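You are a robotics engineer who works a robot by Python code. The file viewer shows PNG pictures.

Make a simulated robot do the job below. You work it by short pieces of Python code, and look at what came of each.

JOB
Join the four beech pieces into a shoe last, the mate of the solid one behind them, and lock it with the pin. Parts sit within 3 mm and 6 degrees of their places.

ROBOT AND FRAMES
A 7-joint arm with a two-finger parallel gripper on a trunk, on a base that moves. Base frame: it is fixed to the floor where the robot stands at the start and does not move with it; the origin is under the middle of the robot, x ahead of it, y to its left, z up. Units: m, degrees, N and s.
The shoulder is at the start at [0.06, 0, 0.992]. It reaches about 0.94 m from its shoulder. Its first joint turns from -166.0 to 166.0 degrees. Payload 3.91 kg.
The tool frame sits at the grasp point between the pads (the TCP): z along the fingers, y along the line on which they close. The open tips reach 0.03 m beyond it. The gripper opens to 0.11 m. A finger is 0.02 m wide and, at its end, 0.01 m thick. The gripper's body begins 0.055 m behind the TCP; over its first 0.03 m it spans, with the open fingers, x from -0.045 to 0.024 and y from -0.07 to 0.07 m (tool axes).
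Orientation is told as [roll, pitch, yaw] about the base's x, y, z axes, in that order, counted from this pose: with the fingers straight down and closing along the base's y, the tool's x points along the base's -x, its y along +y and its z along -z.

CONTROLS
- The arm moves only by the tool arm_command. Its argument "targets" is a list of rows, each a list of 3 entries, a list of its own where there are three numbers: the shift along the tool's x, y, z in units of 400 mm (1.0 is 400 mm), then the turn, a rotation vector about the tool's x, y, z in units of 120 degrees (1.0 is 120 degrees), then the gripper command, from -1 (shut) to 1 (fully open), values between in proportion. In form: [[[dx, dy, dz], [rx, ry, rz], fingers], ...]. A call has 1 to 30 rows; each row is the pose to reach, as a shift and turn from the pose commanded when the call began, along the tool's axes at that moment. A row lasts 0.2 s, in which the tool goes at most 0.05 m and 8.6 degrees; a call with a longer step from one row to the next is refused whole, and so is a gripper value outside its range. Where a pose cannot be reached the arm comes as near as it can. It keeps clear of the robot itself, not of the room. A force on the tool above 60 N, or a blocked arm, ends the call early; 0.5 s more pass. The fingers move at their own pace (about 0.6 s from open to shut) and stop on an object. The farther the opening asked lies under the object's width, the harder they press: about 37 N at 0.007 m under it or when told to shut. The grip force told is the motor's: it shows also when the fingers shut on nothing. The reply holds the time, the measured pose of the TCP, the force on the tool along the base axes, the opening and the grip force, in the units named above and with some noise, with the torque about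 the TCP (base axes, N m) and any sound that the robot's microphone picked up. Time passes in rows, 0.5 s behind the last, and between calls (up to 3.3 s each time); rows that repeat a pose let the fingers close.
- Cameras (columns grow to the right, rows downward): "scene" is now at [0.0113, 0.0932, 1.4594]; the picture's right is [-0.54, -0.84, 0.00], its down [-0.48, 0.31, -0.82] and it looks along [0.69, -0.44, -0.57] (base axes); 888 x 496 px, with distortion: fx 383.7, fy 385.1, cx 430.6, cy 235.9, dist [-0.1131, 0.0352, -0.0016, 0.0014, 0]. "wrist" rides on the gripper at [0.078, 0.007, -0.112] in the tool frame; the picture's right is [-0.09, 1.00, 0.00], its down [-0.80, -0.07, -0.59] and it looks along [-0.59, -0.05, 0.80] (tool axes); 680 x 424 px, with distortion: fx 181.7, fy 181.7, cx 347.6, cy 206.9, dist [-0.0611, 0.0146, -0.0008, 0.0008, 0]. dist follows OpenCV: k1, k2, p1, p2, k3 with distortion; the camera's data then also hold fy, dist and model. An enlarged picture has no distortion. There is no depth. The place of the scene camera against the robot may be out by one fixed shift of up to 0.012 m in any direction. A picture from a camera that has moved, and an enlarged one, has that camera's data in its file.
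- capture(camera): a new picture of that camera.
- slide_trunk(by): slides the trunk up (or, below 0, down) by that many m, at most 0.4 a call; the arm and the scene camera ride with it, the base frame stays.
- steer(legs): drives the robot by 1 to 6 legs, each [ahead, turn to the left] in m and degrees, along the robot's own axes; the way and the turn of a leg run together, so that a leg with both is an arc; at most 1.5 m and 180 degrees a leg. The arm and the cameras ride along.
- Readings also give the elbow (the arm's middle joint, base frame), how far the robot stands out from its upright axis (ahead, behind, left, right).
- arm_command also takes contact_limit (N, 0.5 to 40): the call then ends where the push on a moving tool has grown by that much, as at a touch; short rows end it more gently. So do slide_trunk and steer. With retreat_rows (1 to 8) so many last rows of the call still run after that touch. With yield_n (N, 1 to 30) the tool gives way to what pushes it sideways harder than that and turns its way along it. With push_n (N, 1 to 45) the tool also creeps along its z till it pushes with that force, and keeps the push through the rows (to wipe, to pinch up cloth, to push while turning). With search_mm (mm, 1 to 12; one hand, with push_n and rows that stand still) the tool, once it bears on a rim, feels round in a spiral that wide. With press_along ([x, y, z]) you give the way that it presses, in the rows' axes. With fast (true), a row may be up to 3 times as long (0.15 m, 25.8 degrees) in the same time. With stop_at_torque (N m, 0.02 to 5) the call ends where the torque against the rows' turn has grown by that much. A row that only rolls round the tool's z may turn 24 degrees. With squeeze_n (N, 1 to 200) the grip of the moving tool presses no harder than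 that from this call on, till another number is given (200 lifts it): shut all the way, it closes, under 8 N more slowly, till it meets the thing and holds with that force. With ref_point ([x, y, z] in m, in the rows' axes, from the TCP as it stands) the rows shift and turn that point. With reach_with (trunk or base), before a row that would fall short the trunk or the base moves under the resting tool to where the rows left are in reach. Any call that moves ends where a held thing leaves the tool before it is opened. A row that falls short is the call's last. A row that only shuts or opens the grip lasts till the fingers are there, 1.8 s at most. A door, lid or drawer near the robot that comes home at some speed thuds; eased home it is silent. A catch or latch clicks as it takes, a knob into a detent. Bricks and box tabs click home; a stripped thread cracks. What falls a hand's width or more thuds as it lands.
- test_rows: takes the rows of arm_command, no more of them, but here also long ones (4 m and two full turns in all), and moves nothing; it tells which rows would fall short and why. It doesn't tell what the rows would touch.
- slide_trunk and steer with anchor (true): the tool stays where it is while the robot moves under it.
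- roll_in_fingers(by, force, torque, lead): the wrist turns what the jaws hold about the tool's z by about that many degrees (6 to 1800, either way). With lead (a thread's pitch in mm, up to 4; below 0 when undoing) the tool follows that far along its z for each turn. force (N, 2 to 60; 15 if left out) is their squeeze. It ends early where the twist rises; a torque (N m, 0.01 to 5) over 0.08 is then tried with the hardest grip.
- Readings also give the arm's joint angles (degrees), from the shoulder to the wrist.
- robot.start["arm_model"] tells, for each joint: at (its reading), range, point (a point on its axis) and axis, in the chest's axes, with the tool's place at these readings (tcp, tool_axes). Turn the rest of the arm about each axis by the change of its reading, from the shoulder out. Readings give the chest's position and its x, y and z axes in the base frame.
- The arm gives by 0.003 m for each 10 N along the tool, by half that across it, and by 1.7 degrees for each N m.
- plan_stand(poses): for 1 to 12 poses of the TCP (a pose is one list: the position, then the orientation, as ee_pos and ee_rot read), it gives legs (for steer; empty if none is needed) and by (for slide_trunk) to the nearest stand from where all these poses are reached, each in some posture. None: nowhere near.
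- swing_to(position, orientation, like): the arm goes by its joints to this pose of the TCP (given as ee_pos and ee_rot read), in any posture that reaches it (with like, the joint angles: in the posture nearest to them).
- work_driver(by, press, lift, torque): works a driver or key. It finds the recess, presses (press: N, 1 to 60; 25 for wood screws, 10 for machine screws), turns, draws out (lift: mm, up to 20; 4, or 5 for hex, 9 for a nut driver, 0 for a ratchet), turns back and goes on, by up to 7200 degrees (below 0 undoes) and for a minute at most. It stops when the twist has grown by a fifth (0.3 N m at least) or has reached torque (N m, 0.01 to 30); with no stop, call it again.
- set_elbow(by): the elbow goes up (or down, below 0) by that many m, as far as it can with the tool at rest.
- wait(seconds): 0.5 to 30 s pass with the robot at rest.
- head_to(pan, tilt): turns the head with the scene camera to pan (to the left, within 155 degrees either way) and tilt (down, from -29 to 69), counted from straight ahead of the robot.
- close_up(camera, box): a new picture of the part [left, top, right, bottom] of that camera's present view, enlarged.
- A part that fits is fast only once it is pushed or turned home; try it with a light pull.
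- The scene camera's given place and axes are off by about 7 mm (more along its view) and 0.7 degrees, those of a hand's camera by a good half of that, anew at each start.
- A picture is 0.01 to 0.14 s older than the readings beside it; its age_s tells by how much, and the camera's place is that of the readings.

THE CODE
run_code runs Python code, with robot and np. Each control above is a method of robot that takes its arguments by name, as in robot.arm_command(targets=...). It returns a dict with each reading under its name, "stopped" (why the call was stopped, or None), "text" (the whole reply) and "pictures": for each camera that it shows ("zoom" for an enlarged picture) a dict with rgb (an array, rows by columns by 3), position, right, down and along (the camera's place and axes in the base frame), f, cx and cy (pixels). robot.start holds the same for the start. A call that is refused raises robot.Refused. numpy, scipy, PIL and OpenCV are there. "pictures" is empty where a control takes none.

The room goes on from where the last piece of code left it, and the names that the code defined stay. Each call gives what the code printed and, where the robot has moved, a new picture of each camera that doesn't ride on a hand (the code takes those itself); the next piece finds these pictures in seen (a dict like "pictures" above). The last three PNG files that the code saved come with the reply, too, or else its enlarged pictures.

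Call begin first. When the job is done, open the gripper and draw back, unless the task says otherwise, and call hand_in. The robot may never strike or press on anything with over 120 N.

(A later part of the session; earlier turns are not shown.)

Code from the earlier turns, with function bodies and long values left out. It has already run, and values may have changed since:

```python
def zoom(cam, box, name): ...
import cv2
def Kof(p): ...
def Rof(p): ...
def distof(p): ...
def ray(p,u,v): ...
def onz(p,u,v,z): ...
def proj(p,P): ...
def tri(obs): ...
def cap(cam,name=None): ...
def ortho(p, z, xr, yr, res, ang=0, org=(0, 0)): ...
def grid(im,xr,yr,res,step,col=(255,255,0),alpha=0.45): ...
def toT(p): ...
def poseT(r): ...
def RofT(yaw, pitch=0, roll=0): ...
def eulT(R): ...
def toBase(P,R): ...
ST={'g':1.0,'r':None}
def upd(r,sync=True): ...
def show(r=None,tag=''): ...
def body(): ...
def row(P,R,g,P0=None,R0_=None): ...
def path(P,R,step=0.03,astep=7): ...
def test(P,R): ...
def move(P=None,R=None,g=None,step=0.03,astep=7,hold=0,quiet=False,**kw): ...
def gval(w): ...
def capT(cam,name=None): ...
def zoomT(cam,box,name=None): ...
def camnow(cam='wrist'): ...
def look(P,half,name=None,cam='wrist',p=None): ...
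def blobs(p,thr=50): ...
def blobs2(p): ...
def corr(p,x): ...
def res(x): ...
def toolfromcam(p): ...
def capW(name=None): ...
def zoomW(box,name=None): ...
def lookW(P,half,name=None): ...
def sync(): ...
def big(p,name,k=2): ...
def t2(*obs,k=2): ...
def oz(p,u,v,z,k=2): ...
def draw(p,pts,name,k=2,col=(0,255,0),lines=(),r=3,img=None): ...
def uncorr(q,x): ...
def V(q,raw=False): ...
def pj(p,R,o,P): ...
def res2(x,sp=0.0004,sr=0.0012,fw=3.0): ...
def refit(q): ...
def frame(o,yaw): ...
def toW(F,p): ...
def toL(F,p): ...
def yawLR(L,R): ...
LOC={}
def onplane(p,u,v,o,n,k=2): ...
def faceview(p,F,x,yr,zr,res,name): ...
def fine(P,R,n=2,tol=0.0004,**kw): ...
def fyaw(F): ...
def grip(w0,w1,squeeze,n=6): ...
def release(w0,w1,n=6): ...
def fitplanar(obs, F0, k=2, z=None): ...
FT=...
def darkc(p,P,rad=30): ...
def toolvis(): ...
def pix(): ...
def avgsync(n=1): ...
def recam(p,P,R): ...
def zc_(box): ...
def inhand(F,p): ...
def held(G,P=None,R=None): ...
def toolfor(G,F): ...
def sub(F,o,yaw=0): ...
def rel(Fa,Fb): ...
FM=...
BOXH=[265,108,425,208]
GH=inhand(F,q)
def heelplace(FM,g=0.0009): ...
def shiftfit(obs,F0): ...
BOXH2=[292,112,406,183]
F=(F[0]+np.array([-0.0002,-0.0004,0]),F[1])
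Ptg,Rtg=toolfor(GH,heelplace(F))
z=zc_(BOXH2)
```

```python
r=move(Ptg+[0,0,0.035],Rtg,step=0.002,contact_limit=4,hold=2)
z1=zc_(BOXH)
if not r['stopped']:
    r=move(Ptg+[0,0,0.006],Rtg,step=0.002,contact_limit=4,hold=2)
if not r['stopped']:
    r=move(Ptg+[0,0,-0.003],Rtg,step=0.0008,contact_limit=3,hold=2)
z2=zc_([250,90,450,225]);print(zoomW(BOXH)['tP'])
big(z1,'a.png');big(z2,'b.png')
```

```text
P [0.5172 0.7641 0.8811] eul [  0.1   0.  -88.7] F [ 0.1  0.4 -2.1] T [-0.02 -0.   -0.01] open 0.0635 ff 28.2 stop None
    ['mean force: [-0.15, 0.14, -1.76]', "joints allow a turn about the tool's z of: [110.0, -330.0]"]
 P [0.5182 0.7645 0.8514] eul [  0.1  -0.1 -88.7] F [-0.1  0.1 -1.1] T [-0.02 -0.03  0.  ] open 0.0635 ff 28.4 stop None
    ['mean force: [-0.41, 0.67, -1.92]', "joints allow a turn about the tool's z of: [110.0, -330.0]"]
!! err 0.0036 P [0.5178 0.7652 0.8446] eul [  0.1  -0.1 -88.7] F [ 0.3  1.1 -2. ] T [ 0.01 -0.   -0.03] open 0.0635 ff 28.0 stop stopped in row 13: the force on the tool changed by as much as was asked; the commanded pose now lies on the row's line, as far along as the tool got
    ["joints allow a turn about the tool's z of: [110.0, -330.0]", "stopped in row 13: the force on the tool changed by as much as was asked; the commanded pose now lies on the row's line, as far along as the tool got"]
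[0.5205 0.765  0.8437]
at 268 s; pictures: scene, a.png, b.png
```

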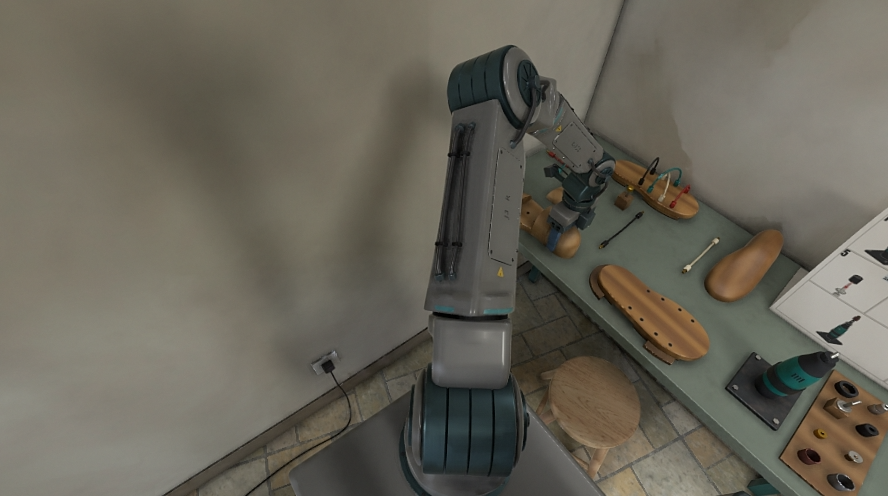

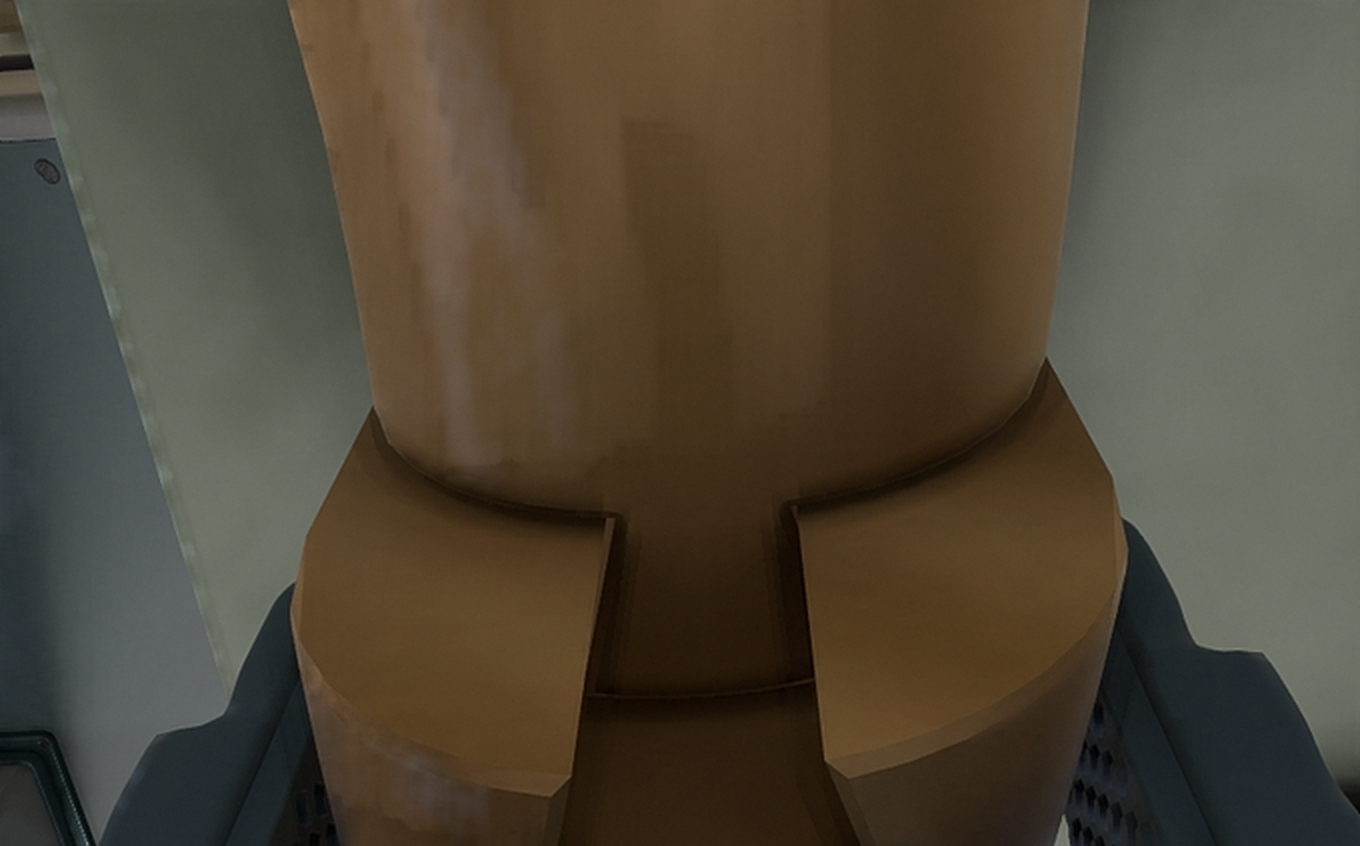

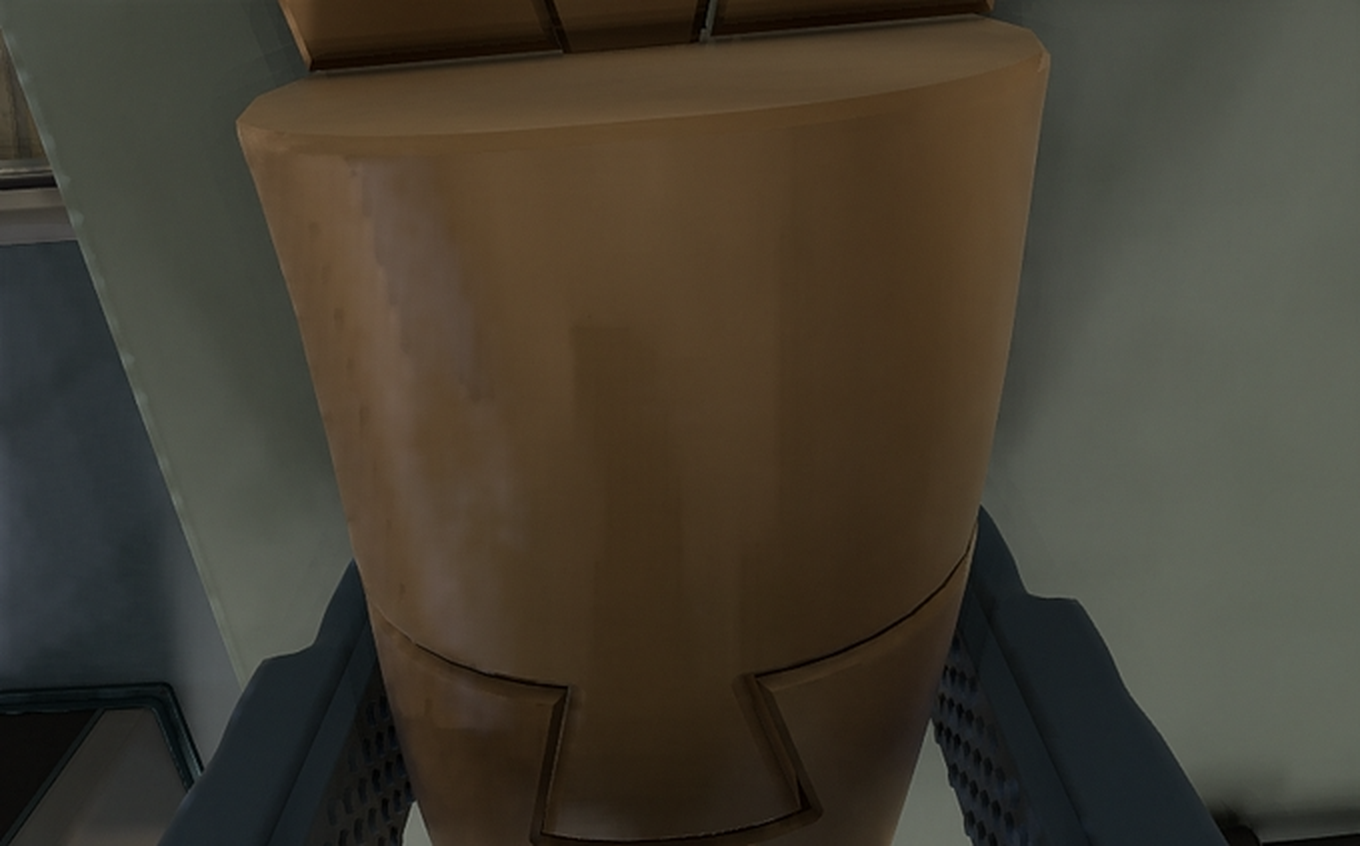

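```python
release(0.0635,0.088)
move(ST['P']+[0,0,0.075],step=0.01,quiet=True)
move([0.519,0.795,0.915],RofT(-89.1),g=1.0,step=0.02,hold=2)
A2=lookW([0.519,0.868,0.817],0.058);big(A2,'a.png')
move([0.519,0.85,0.915],RofT(-89.1),step=0.02,hold=2)
A3=lookW([0.519,0.868,0.817],0.055);big(A3,'b.png')
```

```text
P [0.5184 0.7654 0.8442] eul [  0.1  -0.1 -88.7] F [ 0.3  0.2 -0.5] T [-0.01 -0.01 -0.02] open 0.0885 ff 0.0 stop None
    ['mean force: [0.11, 0.1, -0.31]', "joints allow a turn about the tool's z of: [110.0, -330.0]"]
 P [0.5191 0.7968 0.9144] eul [ -0.1   0.  -89. ] F [1.1 0.7 0.5] T [-0.01  0.05  0.  ] open 0.1101 ff 0.1 stop None
    ['mean force: [0.5, -0.14, 0.13]', "joints allow a turn about the tool's z of: [100.0, -330.0]"]
 P [0.5203 0.8484 0.913 ] eul [ -0.1   0.  -89. ] F [-0.5 -0.   0.2] T [-0.01  0.01  0.04] open 0.1101 ff 0.0 stop None
    ['mean force: [0.44, 0.04, -0.29]', "joints allow a turn about the tool's z of: [90.0, -330.0]"]
at 274 s; pictures: scene, a.png, b.png
```

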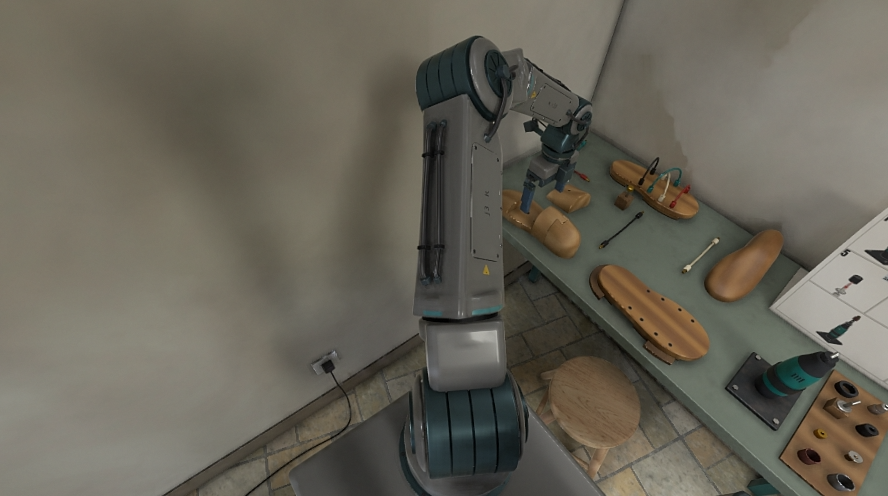

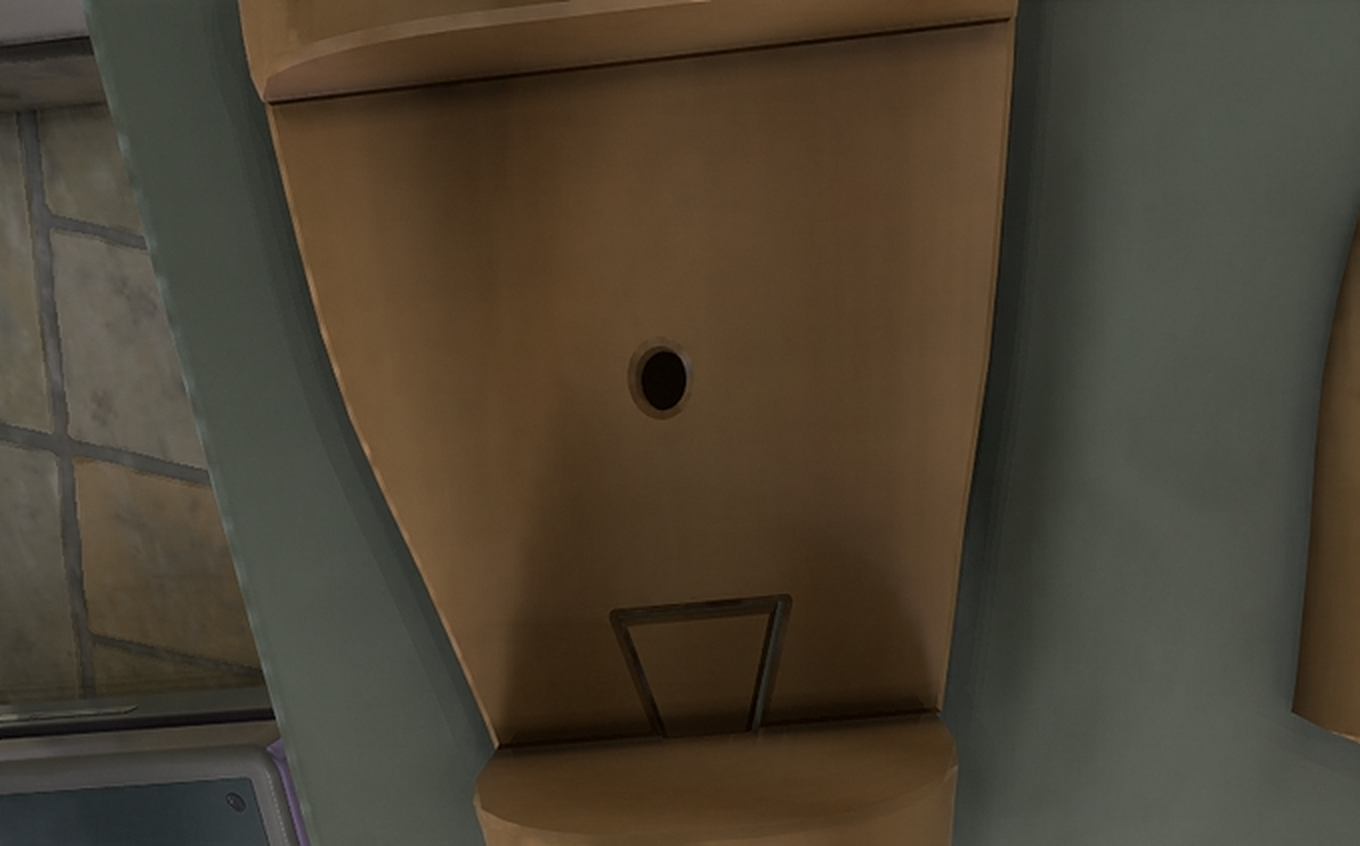

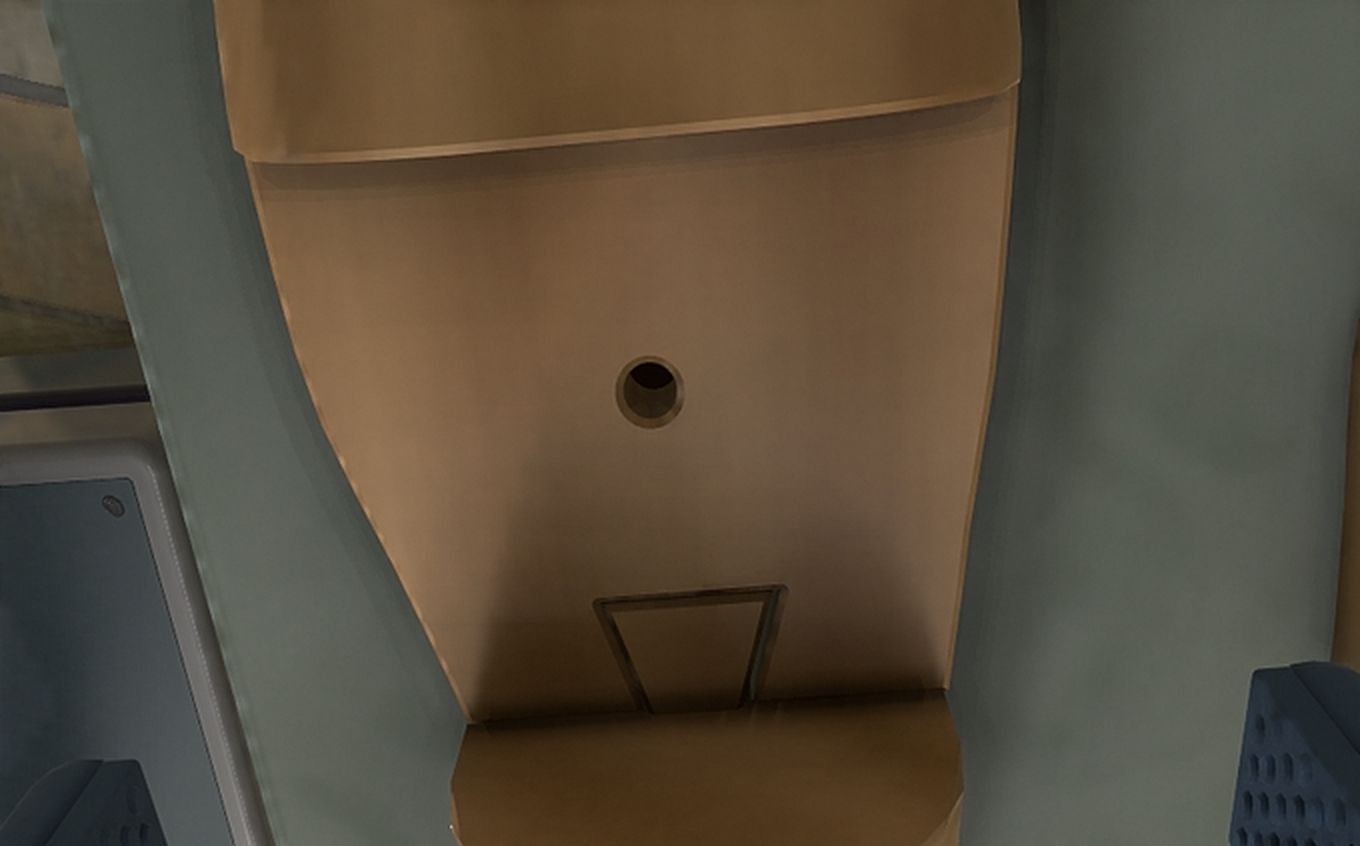

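```python
LOC['Thole']=np.array([0.0445,0.0032,0.0170])
FT=fitplanar([(A2,LOC['TbTL'],498,749),(A2,LOC['TbTR'],941,712),(A2,LOC['Thole'],660,378)],FT)
for n,uv in dict(stepL=(266,103),stepR=(1015,17),step_mid=(640,62),hole=(660,378),tenL=(665,736),tenR=(750,729)).items(): print(n,(toL(FT,oz(A2,*uv,0.817))*1000).round(2))
for uv in [(281,160),(297,230),(320,320),(345,405),(375,470),(420,572),(460,665),(1010,100),(1003,220),(990,360),(975,460),(960,580)]: print((toL(FT,oz(A2,*uv,0.8165))*1000).round(1))
F3=fitplanar([(A3,LOC['TbTL'],469,725),(A3,LOC['TbTR'],947,688),(A3,LOC['Thole'],650,392)],FT)
move([0.65,0.84,0.93],RofT(-98.3),step=0.02,hold=2);body()
G7=lookW([0.655,0.862,0.815],0.052);big(G7,'a.png')
```

```text
fit [0.5201 0.8306 0.8   ] 90.73 res [-0.2 -0.3  0.3 -0.1 -0.1  0.3]
stepL [74.92 48.5  17.  ]
stepR [ 75.12 -42.36  17.  ]
step_mid [74.86  2.4  17.  ]
hole [44.57  3.17 17.  ]
tenL [-0.13  7.11 17.  ]
tenR [-0.13 -6.33 17.  ]
[69.8 48.3 16.5]
[63.2 48.2 16.5]
[54.2 47.7 16.5]
[45.  46.7 16.5]
[37.4 44.4 16.5]
[24.7 40.8 16.5]
[12.2 37.5 16.5]
[ 68.1 -42.3  16.5]
[ 57.1 -42.2  16.5]
[ 43.1 -41.4  16.5]
[ 32.1 -39.9  16.5]
[ 17.6 -38.4  16.5]
fit [0.5189 0.8293 0.8   ] 90.74 res [ 1.  -1.1 -0.   0.5 -0.8  0.4]
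 P [0.6495 0.8395 0.9292] eul [ -0.3   0.2 -98.3] F [ 0.4 -0.   0.1] T [-0.04  0.    0.03] open 0.1101 ff 0.1 stop None
    ['mean force: [0.05, -0.13, 0.21]', "joints allow a turn about the tool's z of: [70.0, -300.0]"]
base [0.0225 0.4862 1.0738] head 89.8 joints [48.4, 67.2, -44.1, 49.7, 41.9, 75.5, 106.4] elbow [0.3143 0.7638 1.1966] trunk [-0.519, 0.091]
at 276 s; pictures: scene, a.png
```

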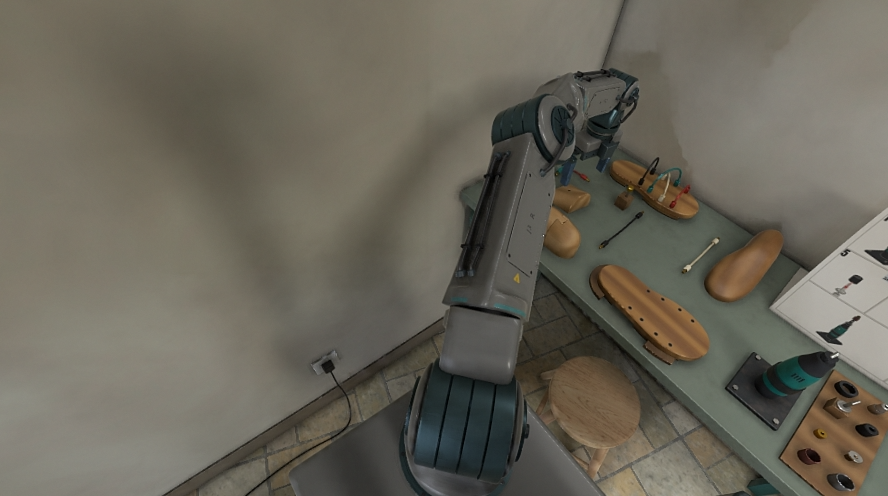

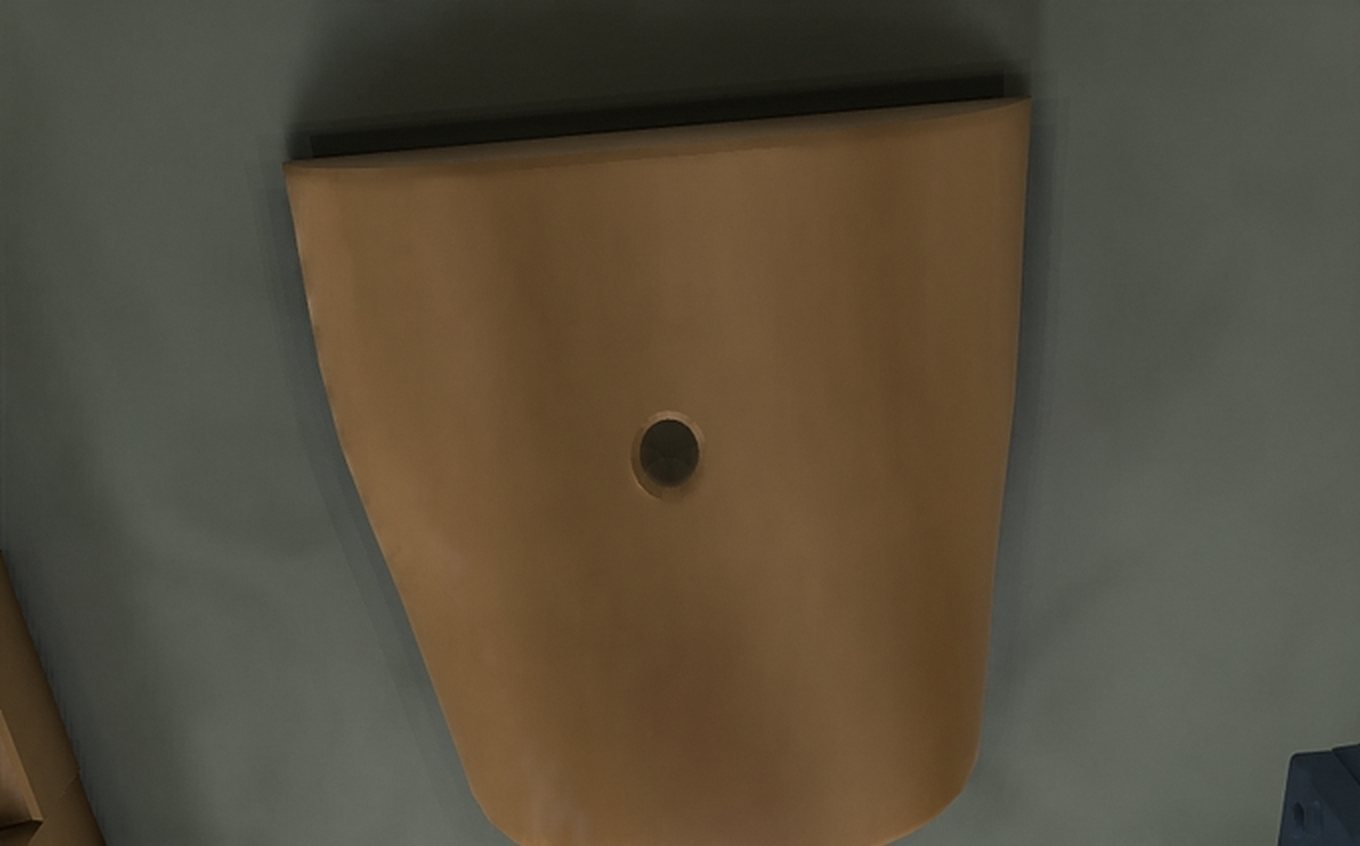

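```python
LOC['GfBL']=np.array([0.030,0.0454,0]);LOC['GfBR']=np.array([0.030,-0.0455,0])
FG=fitplanar([(G7,LOC['GfBL'],284,162),(G7,LOC['GfBR'],1031,97),(G7,LOC['Ghole'],669,453)],frame([0.654,0.861],81.7))
Pg=toW(FG,[-0.001,-0.0004,0.0312]);Rg=RofT(fyaw(FG)-180+1.0);print(Pg,test(Pg,Rg))
avgsync()
move(Pg+[0,0,0.04],Rg,step=0.012,quiet=True);avgsync()
r=move(Pg+[0,0,0.003],Rg,step=0.004,contact_limit=3,quiet=True)
r=move(Pg+[0,0,-0.003],Rg,step=0.0006,contact_limit=2)
BOXG=[250,108,450,233]
z=zoomW(BOXG);print(z['tP']);big(z,'a.png')
```

```text
fit [0.654  0.8637 0.8   ] 81.22 res [-1.3 -0.3  1.2 -0.5 -0.   1.1]
[0.6543 0.8627 0.8312] every row is in reach
offset [-0.9  1.  -3.5] [0.29 0.27 0.01]
offset [ 1.9 -1.2  0.4] [-0.09 -0.07 -0.01]
!! err 0.0010 P [0.6543 0.8631 0.8291] eul [  0.    0.  -97.8] F [ 0.4 -1.1  1.6] T [-0.    0.05  0.01] open 0.1101 ff 0.0 stop stopped in row 10: the force on the tool changed by as much as was asked; the commanded pose now lies on the row's line, as far along as the tool got
    ["joints allow a turn about the tool's z of: [60.0, -300.0]", "stopped in row 10: the force on the tool changed by as much as was asked; the commanded pose now lies on the row's line, as far along as the tool got"]
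[0.655  0.8626 0.83  ]
at 283 s; pictures: scene, a.png
```

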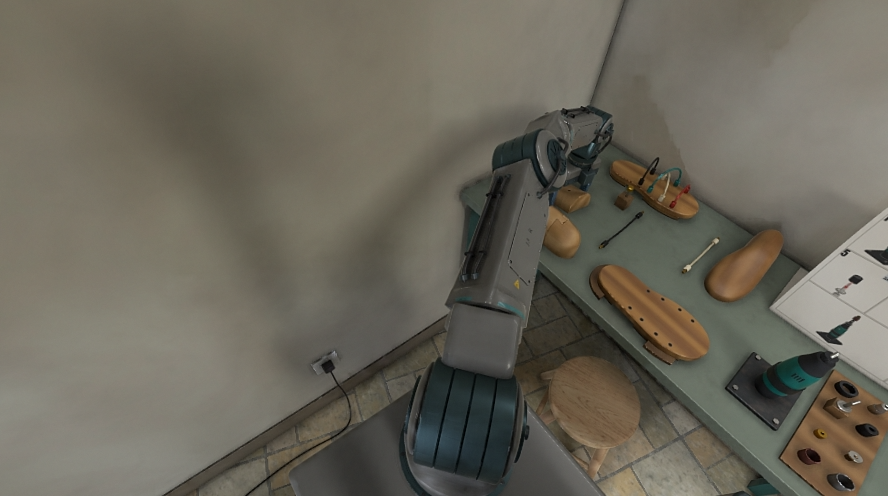

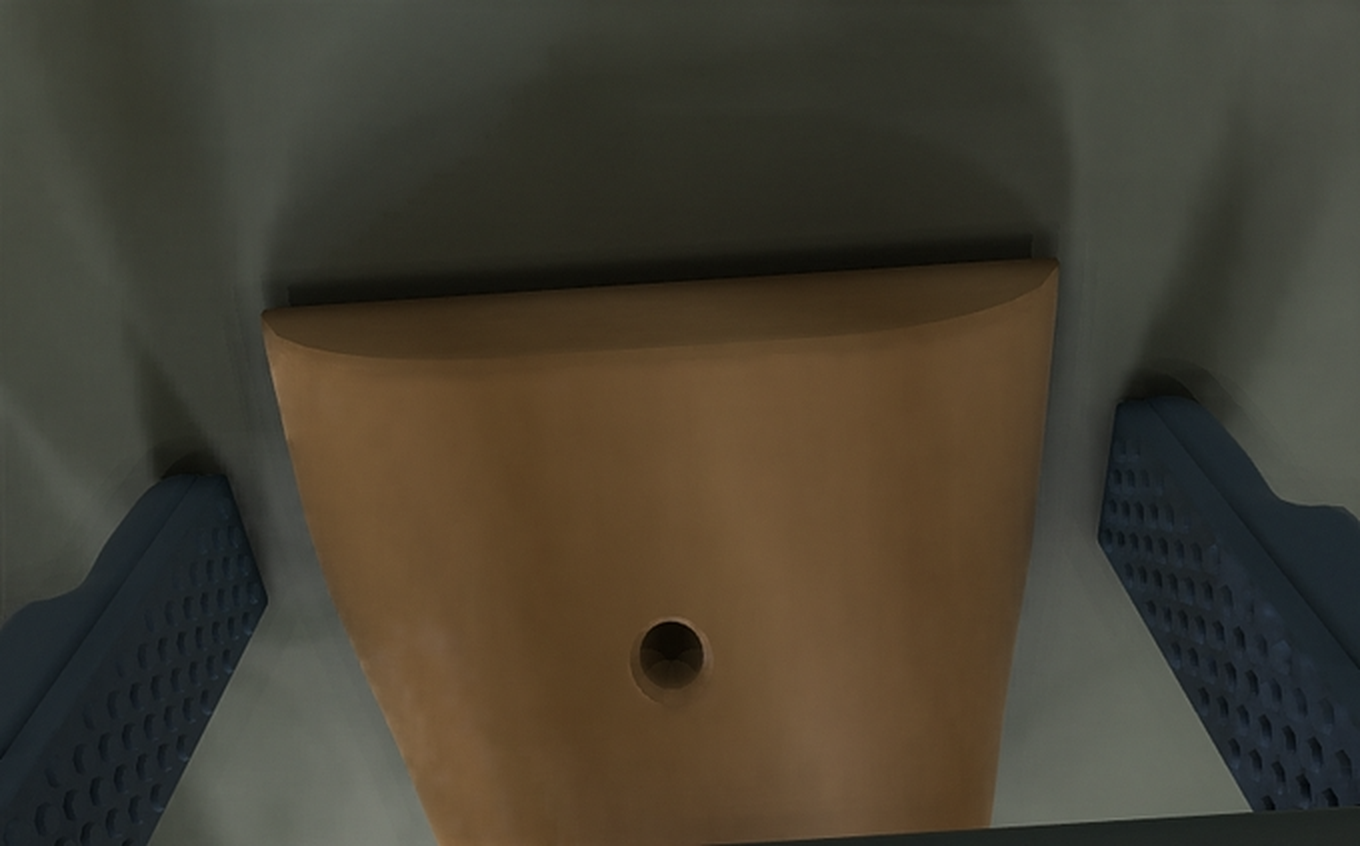

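```python
ST['P'][2]=0.8298
move(ST['P']+[0,0,0.0009],quiet=True,hold=1)
grip(0.102,0.076,18)
Gb=zoomW(BOXG)
move(ST['P']+[0,0,0.006],step=0.002,hold=3)
Gc=zoomW(BOXG)
upd(robot.wait(seconds=6),sync=False);show()
Gd=zoomW(BOXG)
big(np.vstack([np.hstack([Gb['rgb'],Gd['rgb']]),np.hstack([cv2.absdiff(Gb['rgb'],Gc['rgb'])*3,cv2.absdiff(Gc['rgb'],Gd['rgb'])*3])]),'a.png',1);big(Gb,'b.png');print(Gb['tP'],Gd['tP'])
```

```text
P [0.6533 0.8627 0.8302] eul [  0.1  -0.2 -97.7] F [ 0.7 -0.8 -0.1] T [-0.04 -0.01  0.01] open 0.0887 ff 18.4 stop None
    ['mean force: [0.09, -0.08, 0.09]', "joints allow a turn about the tool's z of: [60.0, -300.0]"]
 P [0.6554 0.8617 0.8365] eul [  0.   -0.1 -97.7] F [-0.3  0.  -1.6] T [ 0.02  0.02 -0.03] open 0.0887 ff 18.2 stop None
    ['mean force: [0.18, -0.12, -1.03]', "joints allow a turn about the tool's z of: [60.0, -300.0]"]
 P [0.6554 0.8617 0.8365] eul [  0.   -0.1 -97.8] F [ 0.4  0.2 -1.7] T [ 0.03 -0.01 -0.01] open 0.0887 ff 18.5 stop None
    ['mean force: [0.04, 0.08, -1.5]']
[0.654  0.8638 0.8298] [0.6561 0.8623 0.8368]
at 293 s; pictures: scene, a.png, b.png
```

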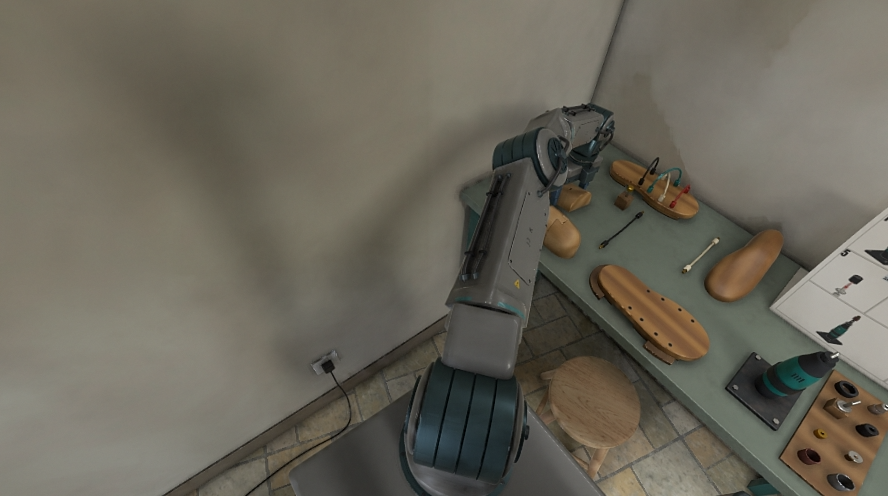

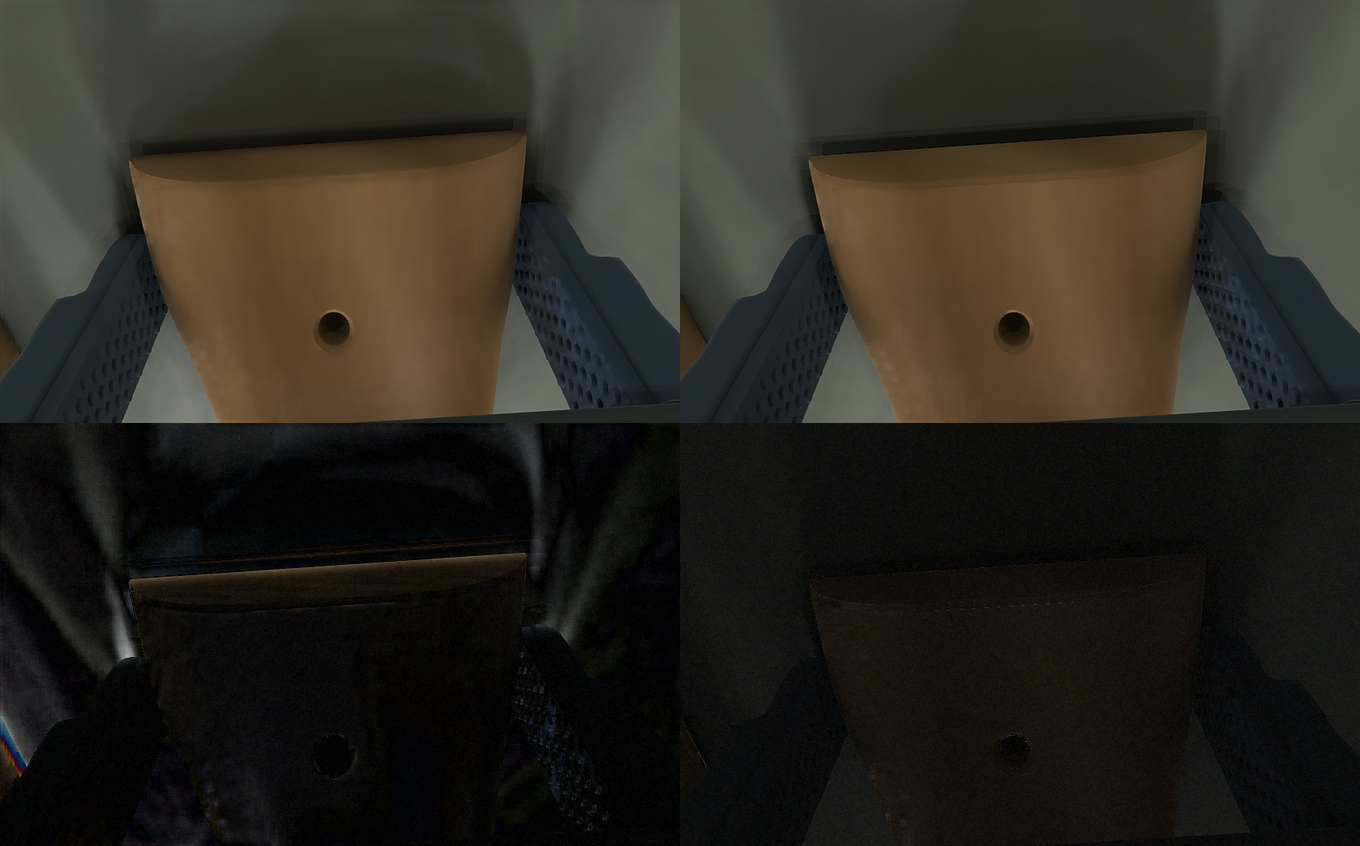

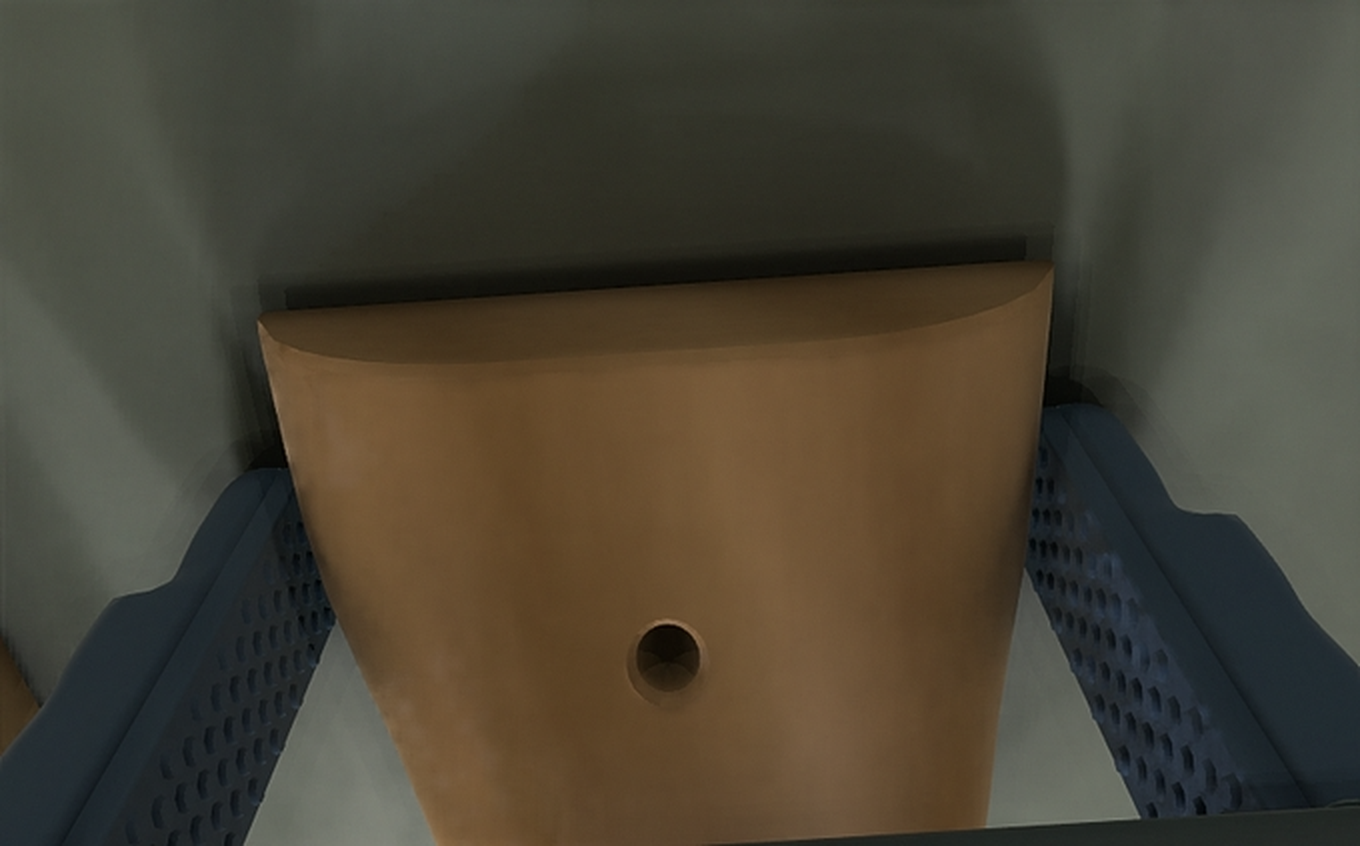

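```python
q=recam(Gb,[0.654,0.863,0.8304],Rg)
F=fitplanar([(q,LOC['GfBL'],259,313),(q,LOC['GfBR'],1054,260)],FG)
print('hole',toL(F,oz(q,668,657,0.8306))*1000)
GG=inhand(F,q);print(GG)
FTa=frame((FT[0]+F3[0])[:2]/2,90.73)
def wedgeplace(FT,dx=0): return sub(FT,[0.0444+dx,0.0032,0.0172])
Ptg,Rtg=toolfor(GG,wedgeplace(FTa));print(Ptg,eulT(Rtg))
fw=FTa[1][:,0]
move([ST['P'][0],ST['P'][1],0.882],step=0.008,quiet=True)
move([0.625,0.885,0.882],Rtg,step=0.008,astep=2,quiet=True)
r=move(Ptg+fw*0.008+[0,0,0.033],Rtg,step=0.005,contact_limit=3,hold=2);avgsync()
z=zc_(BOXG)
stepL=np.array([0.075,0.0485,0.017]);stepR=np.array([0.075,-0.0424,0.017])
draw(z,[toW(held(GG),LOC[n]) for n in ('GfBL','GfBR','Ghole')]+[toW(FTa,stepL),toW(FTa,stepR)],'a.png');
```

```text
fit [0.6535 0.8619 0.8   ] 81.29 res [ 2.  -0.6 -2.  -0.2]
hole [-0.7181 -0.0714 30.6   ]
(array([-0.0011, -0.0003,  0.0304]), array([[ 0.9999,  0.0161,  0.    ],
       [ 0.0161, -0.9999,  0.    ],
       [ 0.    ,  0.    , -1.    ]]))
[0.516  0.8754 0.8476] [  0.       0.     -88.3462]
 P [0.5164 0.884  0.8812] eul [  0.1   0.1 -88.2] F [-1.  -0.2 -1.5] T [-0.    0.02 -0.01] open 0.0887 ff 17.9 stop None
    ['mean force: [-0.04, -0.33, -1.77]', "joints allow a turn about the tool's z of: [90.0, -330.0]"]
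offset [-0.2 -0.1  0.8] [ 0.06 -0.1   0.1 ]
at 301 s; pictures: scene, a.png
```

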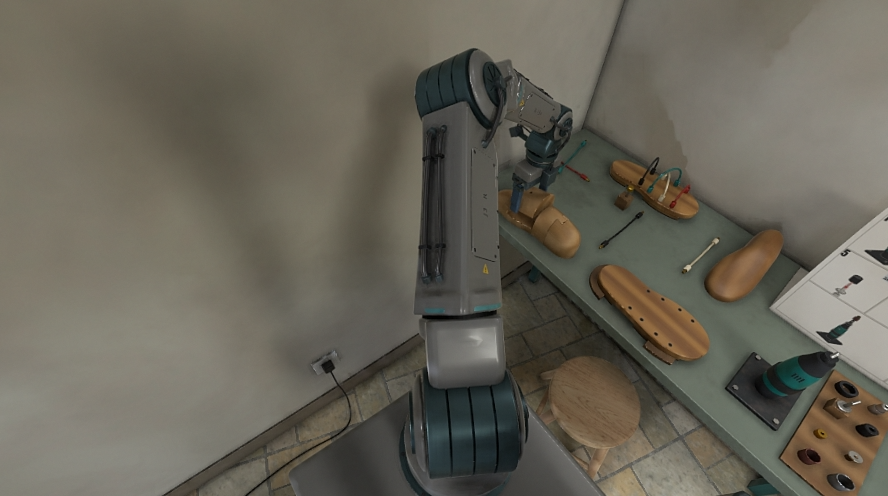

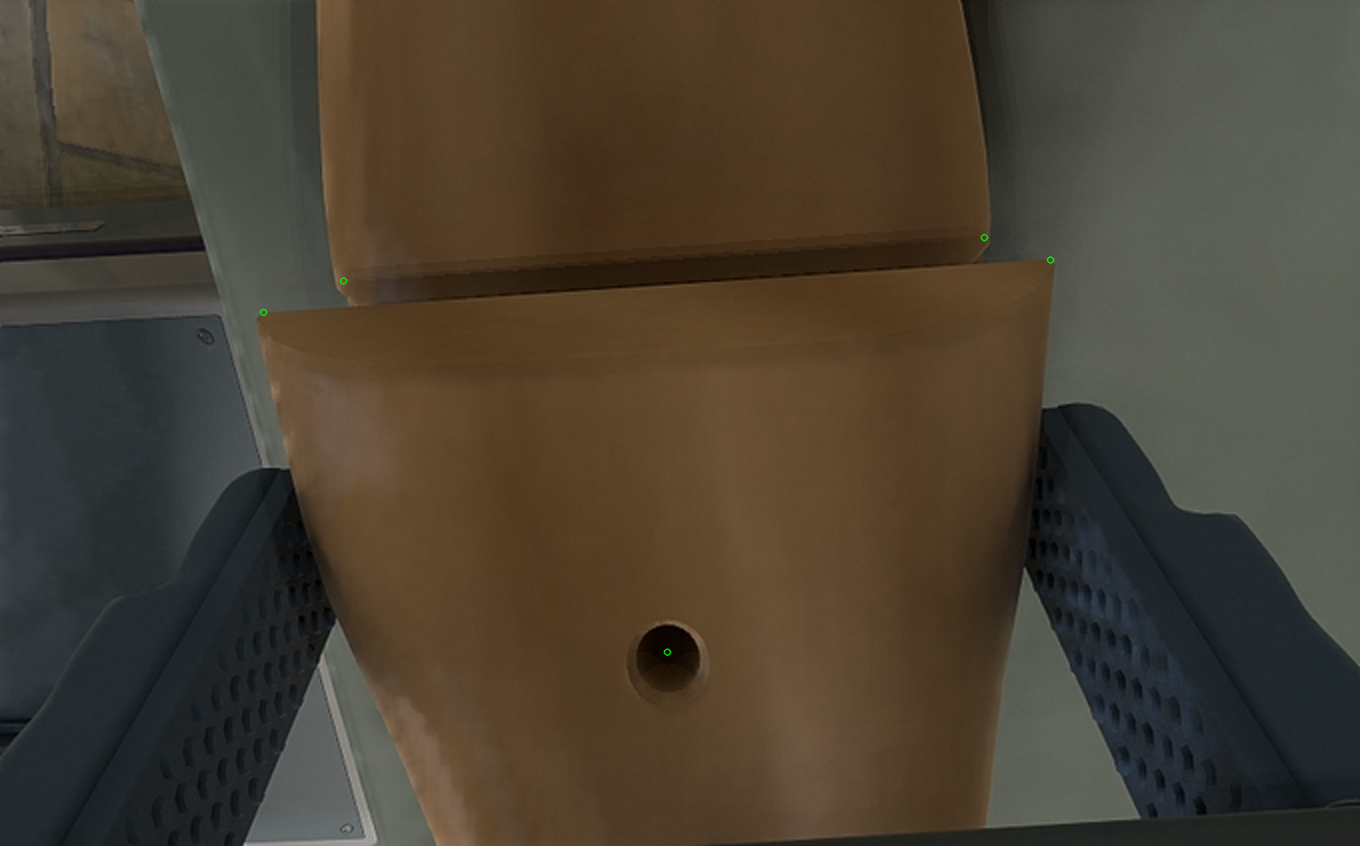

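```python
prof=np.array([(-45.4,0),(-45.2,2.2),(-41.5,9),(-38,13),(-30,17),(-20,19.3),(-10,19.8),(0,19.8),(10,19.8),(20,19.3),(30,17),(38,13),(41.5,9),(45.2,2.2),(45.4,0)])/1000
stepline=np.array([[0.075,0.0031+y,0.017+zz] for y,zz in prof])
r=move(Ptg+fw*0.002+[0,0,0.026],Rtg,step=0.001,contact_limit=2.5,hold=2)
BOXG2=[275,108,420,198]
z=zc_(BOXG2);z['rgb']=np.clip(z['rgb']*1.6,0,255).astype('u1')
draw(z,[toW(held(GG),LOC[n]) for n in ('GfBL','GfBR')]+list(toW(FTa,stepline)),'a.png');print(zoomW(BOXG2)['tP'],ST['P'])
```

```text
P [0.5164 0.8759 0.8737] eul [  0.1   0.1 -88.2] F [-0.2 -0.3 -1.4] T [0.05 0.01 0.02] open 0.0887 ff 18.4 stop None
    ['mean force: [-0.05, -0.11, -1.43]', "joints allow a turn about the tool's z of: [90.0, -330.0]"]
[0.5176 0.8771 0.8724] [0.516  0.8774 0.8736]
at 303 s; pictures: scene, a.png
```

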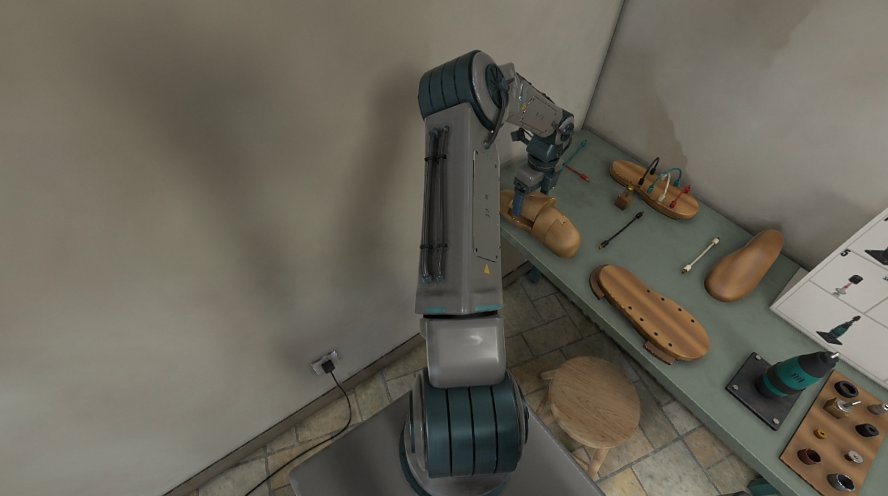

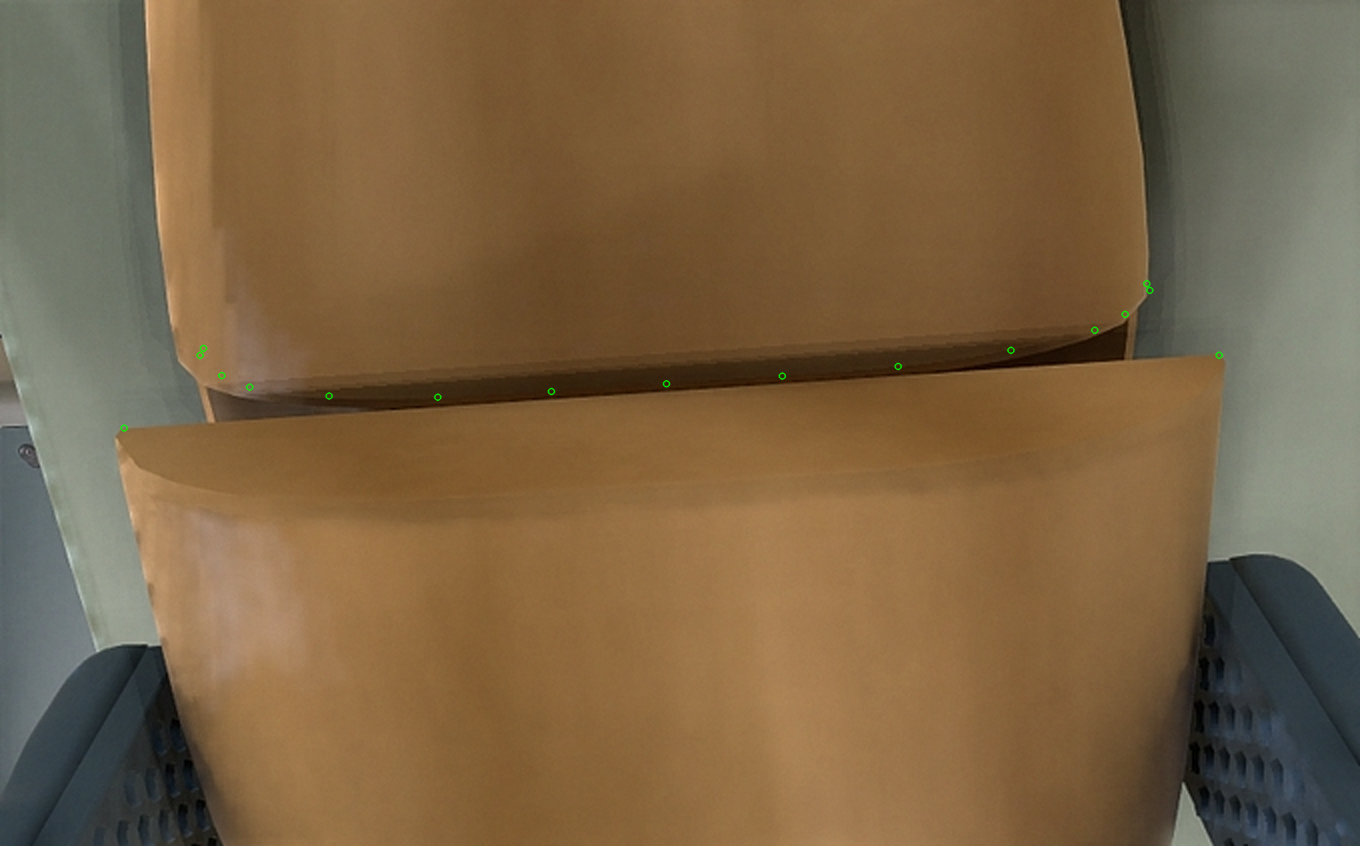

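```python
lf=FTa[1][:,1]
FTa=(FTa[0]+lf*0.0011-fw*0.0007,FTa[1])
Ptg,Rtg=toolfor(GG,wedgeplace(FTa))
r=move(Ptg+fw*0.0002+[0,0,0.0235],Rtg,step=0.0006,contact_limit=2.5,hold=2)
def wshot(name='a.png'):
    z=zc_(BOXG2);z['rgb']=np.clip(z['rgb']*1.6,0,255).astype('u1')
    draw(z,[toW(held(GG),LOC[n]) for n in ('GfBL','GfBR')]+list(toW(FTa,stepline)),name);print(zoomW(BOXG2)['tP'],ST['P']);return z
z=wshot()
S=capT('scene');zs=look(toW(FTa,[0.01,0,0.05]),0.05,cam='scene',p=S);big(zs,'b.png',1)
```

```text
P [0.5158 0.8746 0.8705] eul [  0.    0.1 -88.4] F [ 0.   0.4 -1.7] T [-0.01  0.01 -0.01] open 0.0887 ff 18.5 stop None
    ['mean force: [1.42, 0.28, -1.19]', "joints allow a turn about the tool's z of: [90.0, -330.0]"]
[0.5159 0.8743 0.8699] [0.5149 0.8749 0.8711]
at 306 s; pictures: scene, a.png, b.png
```

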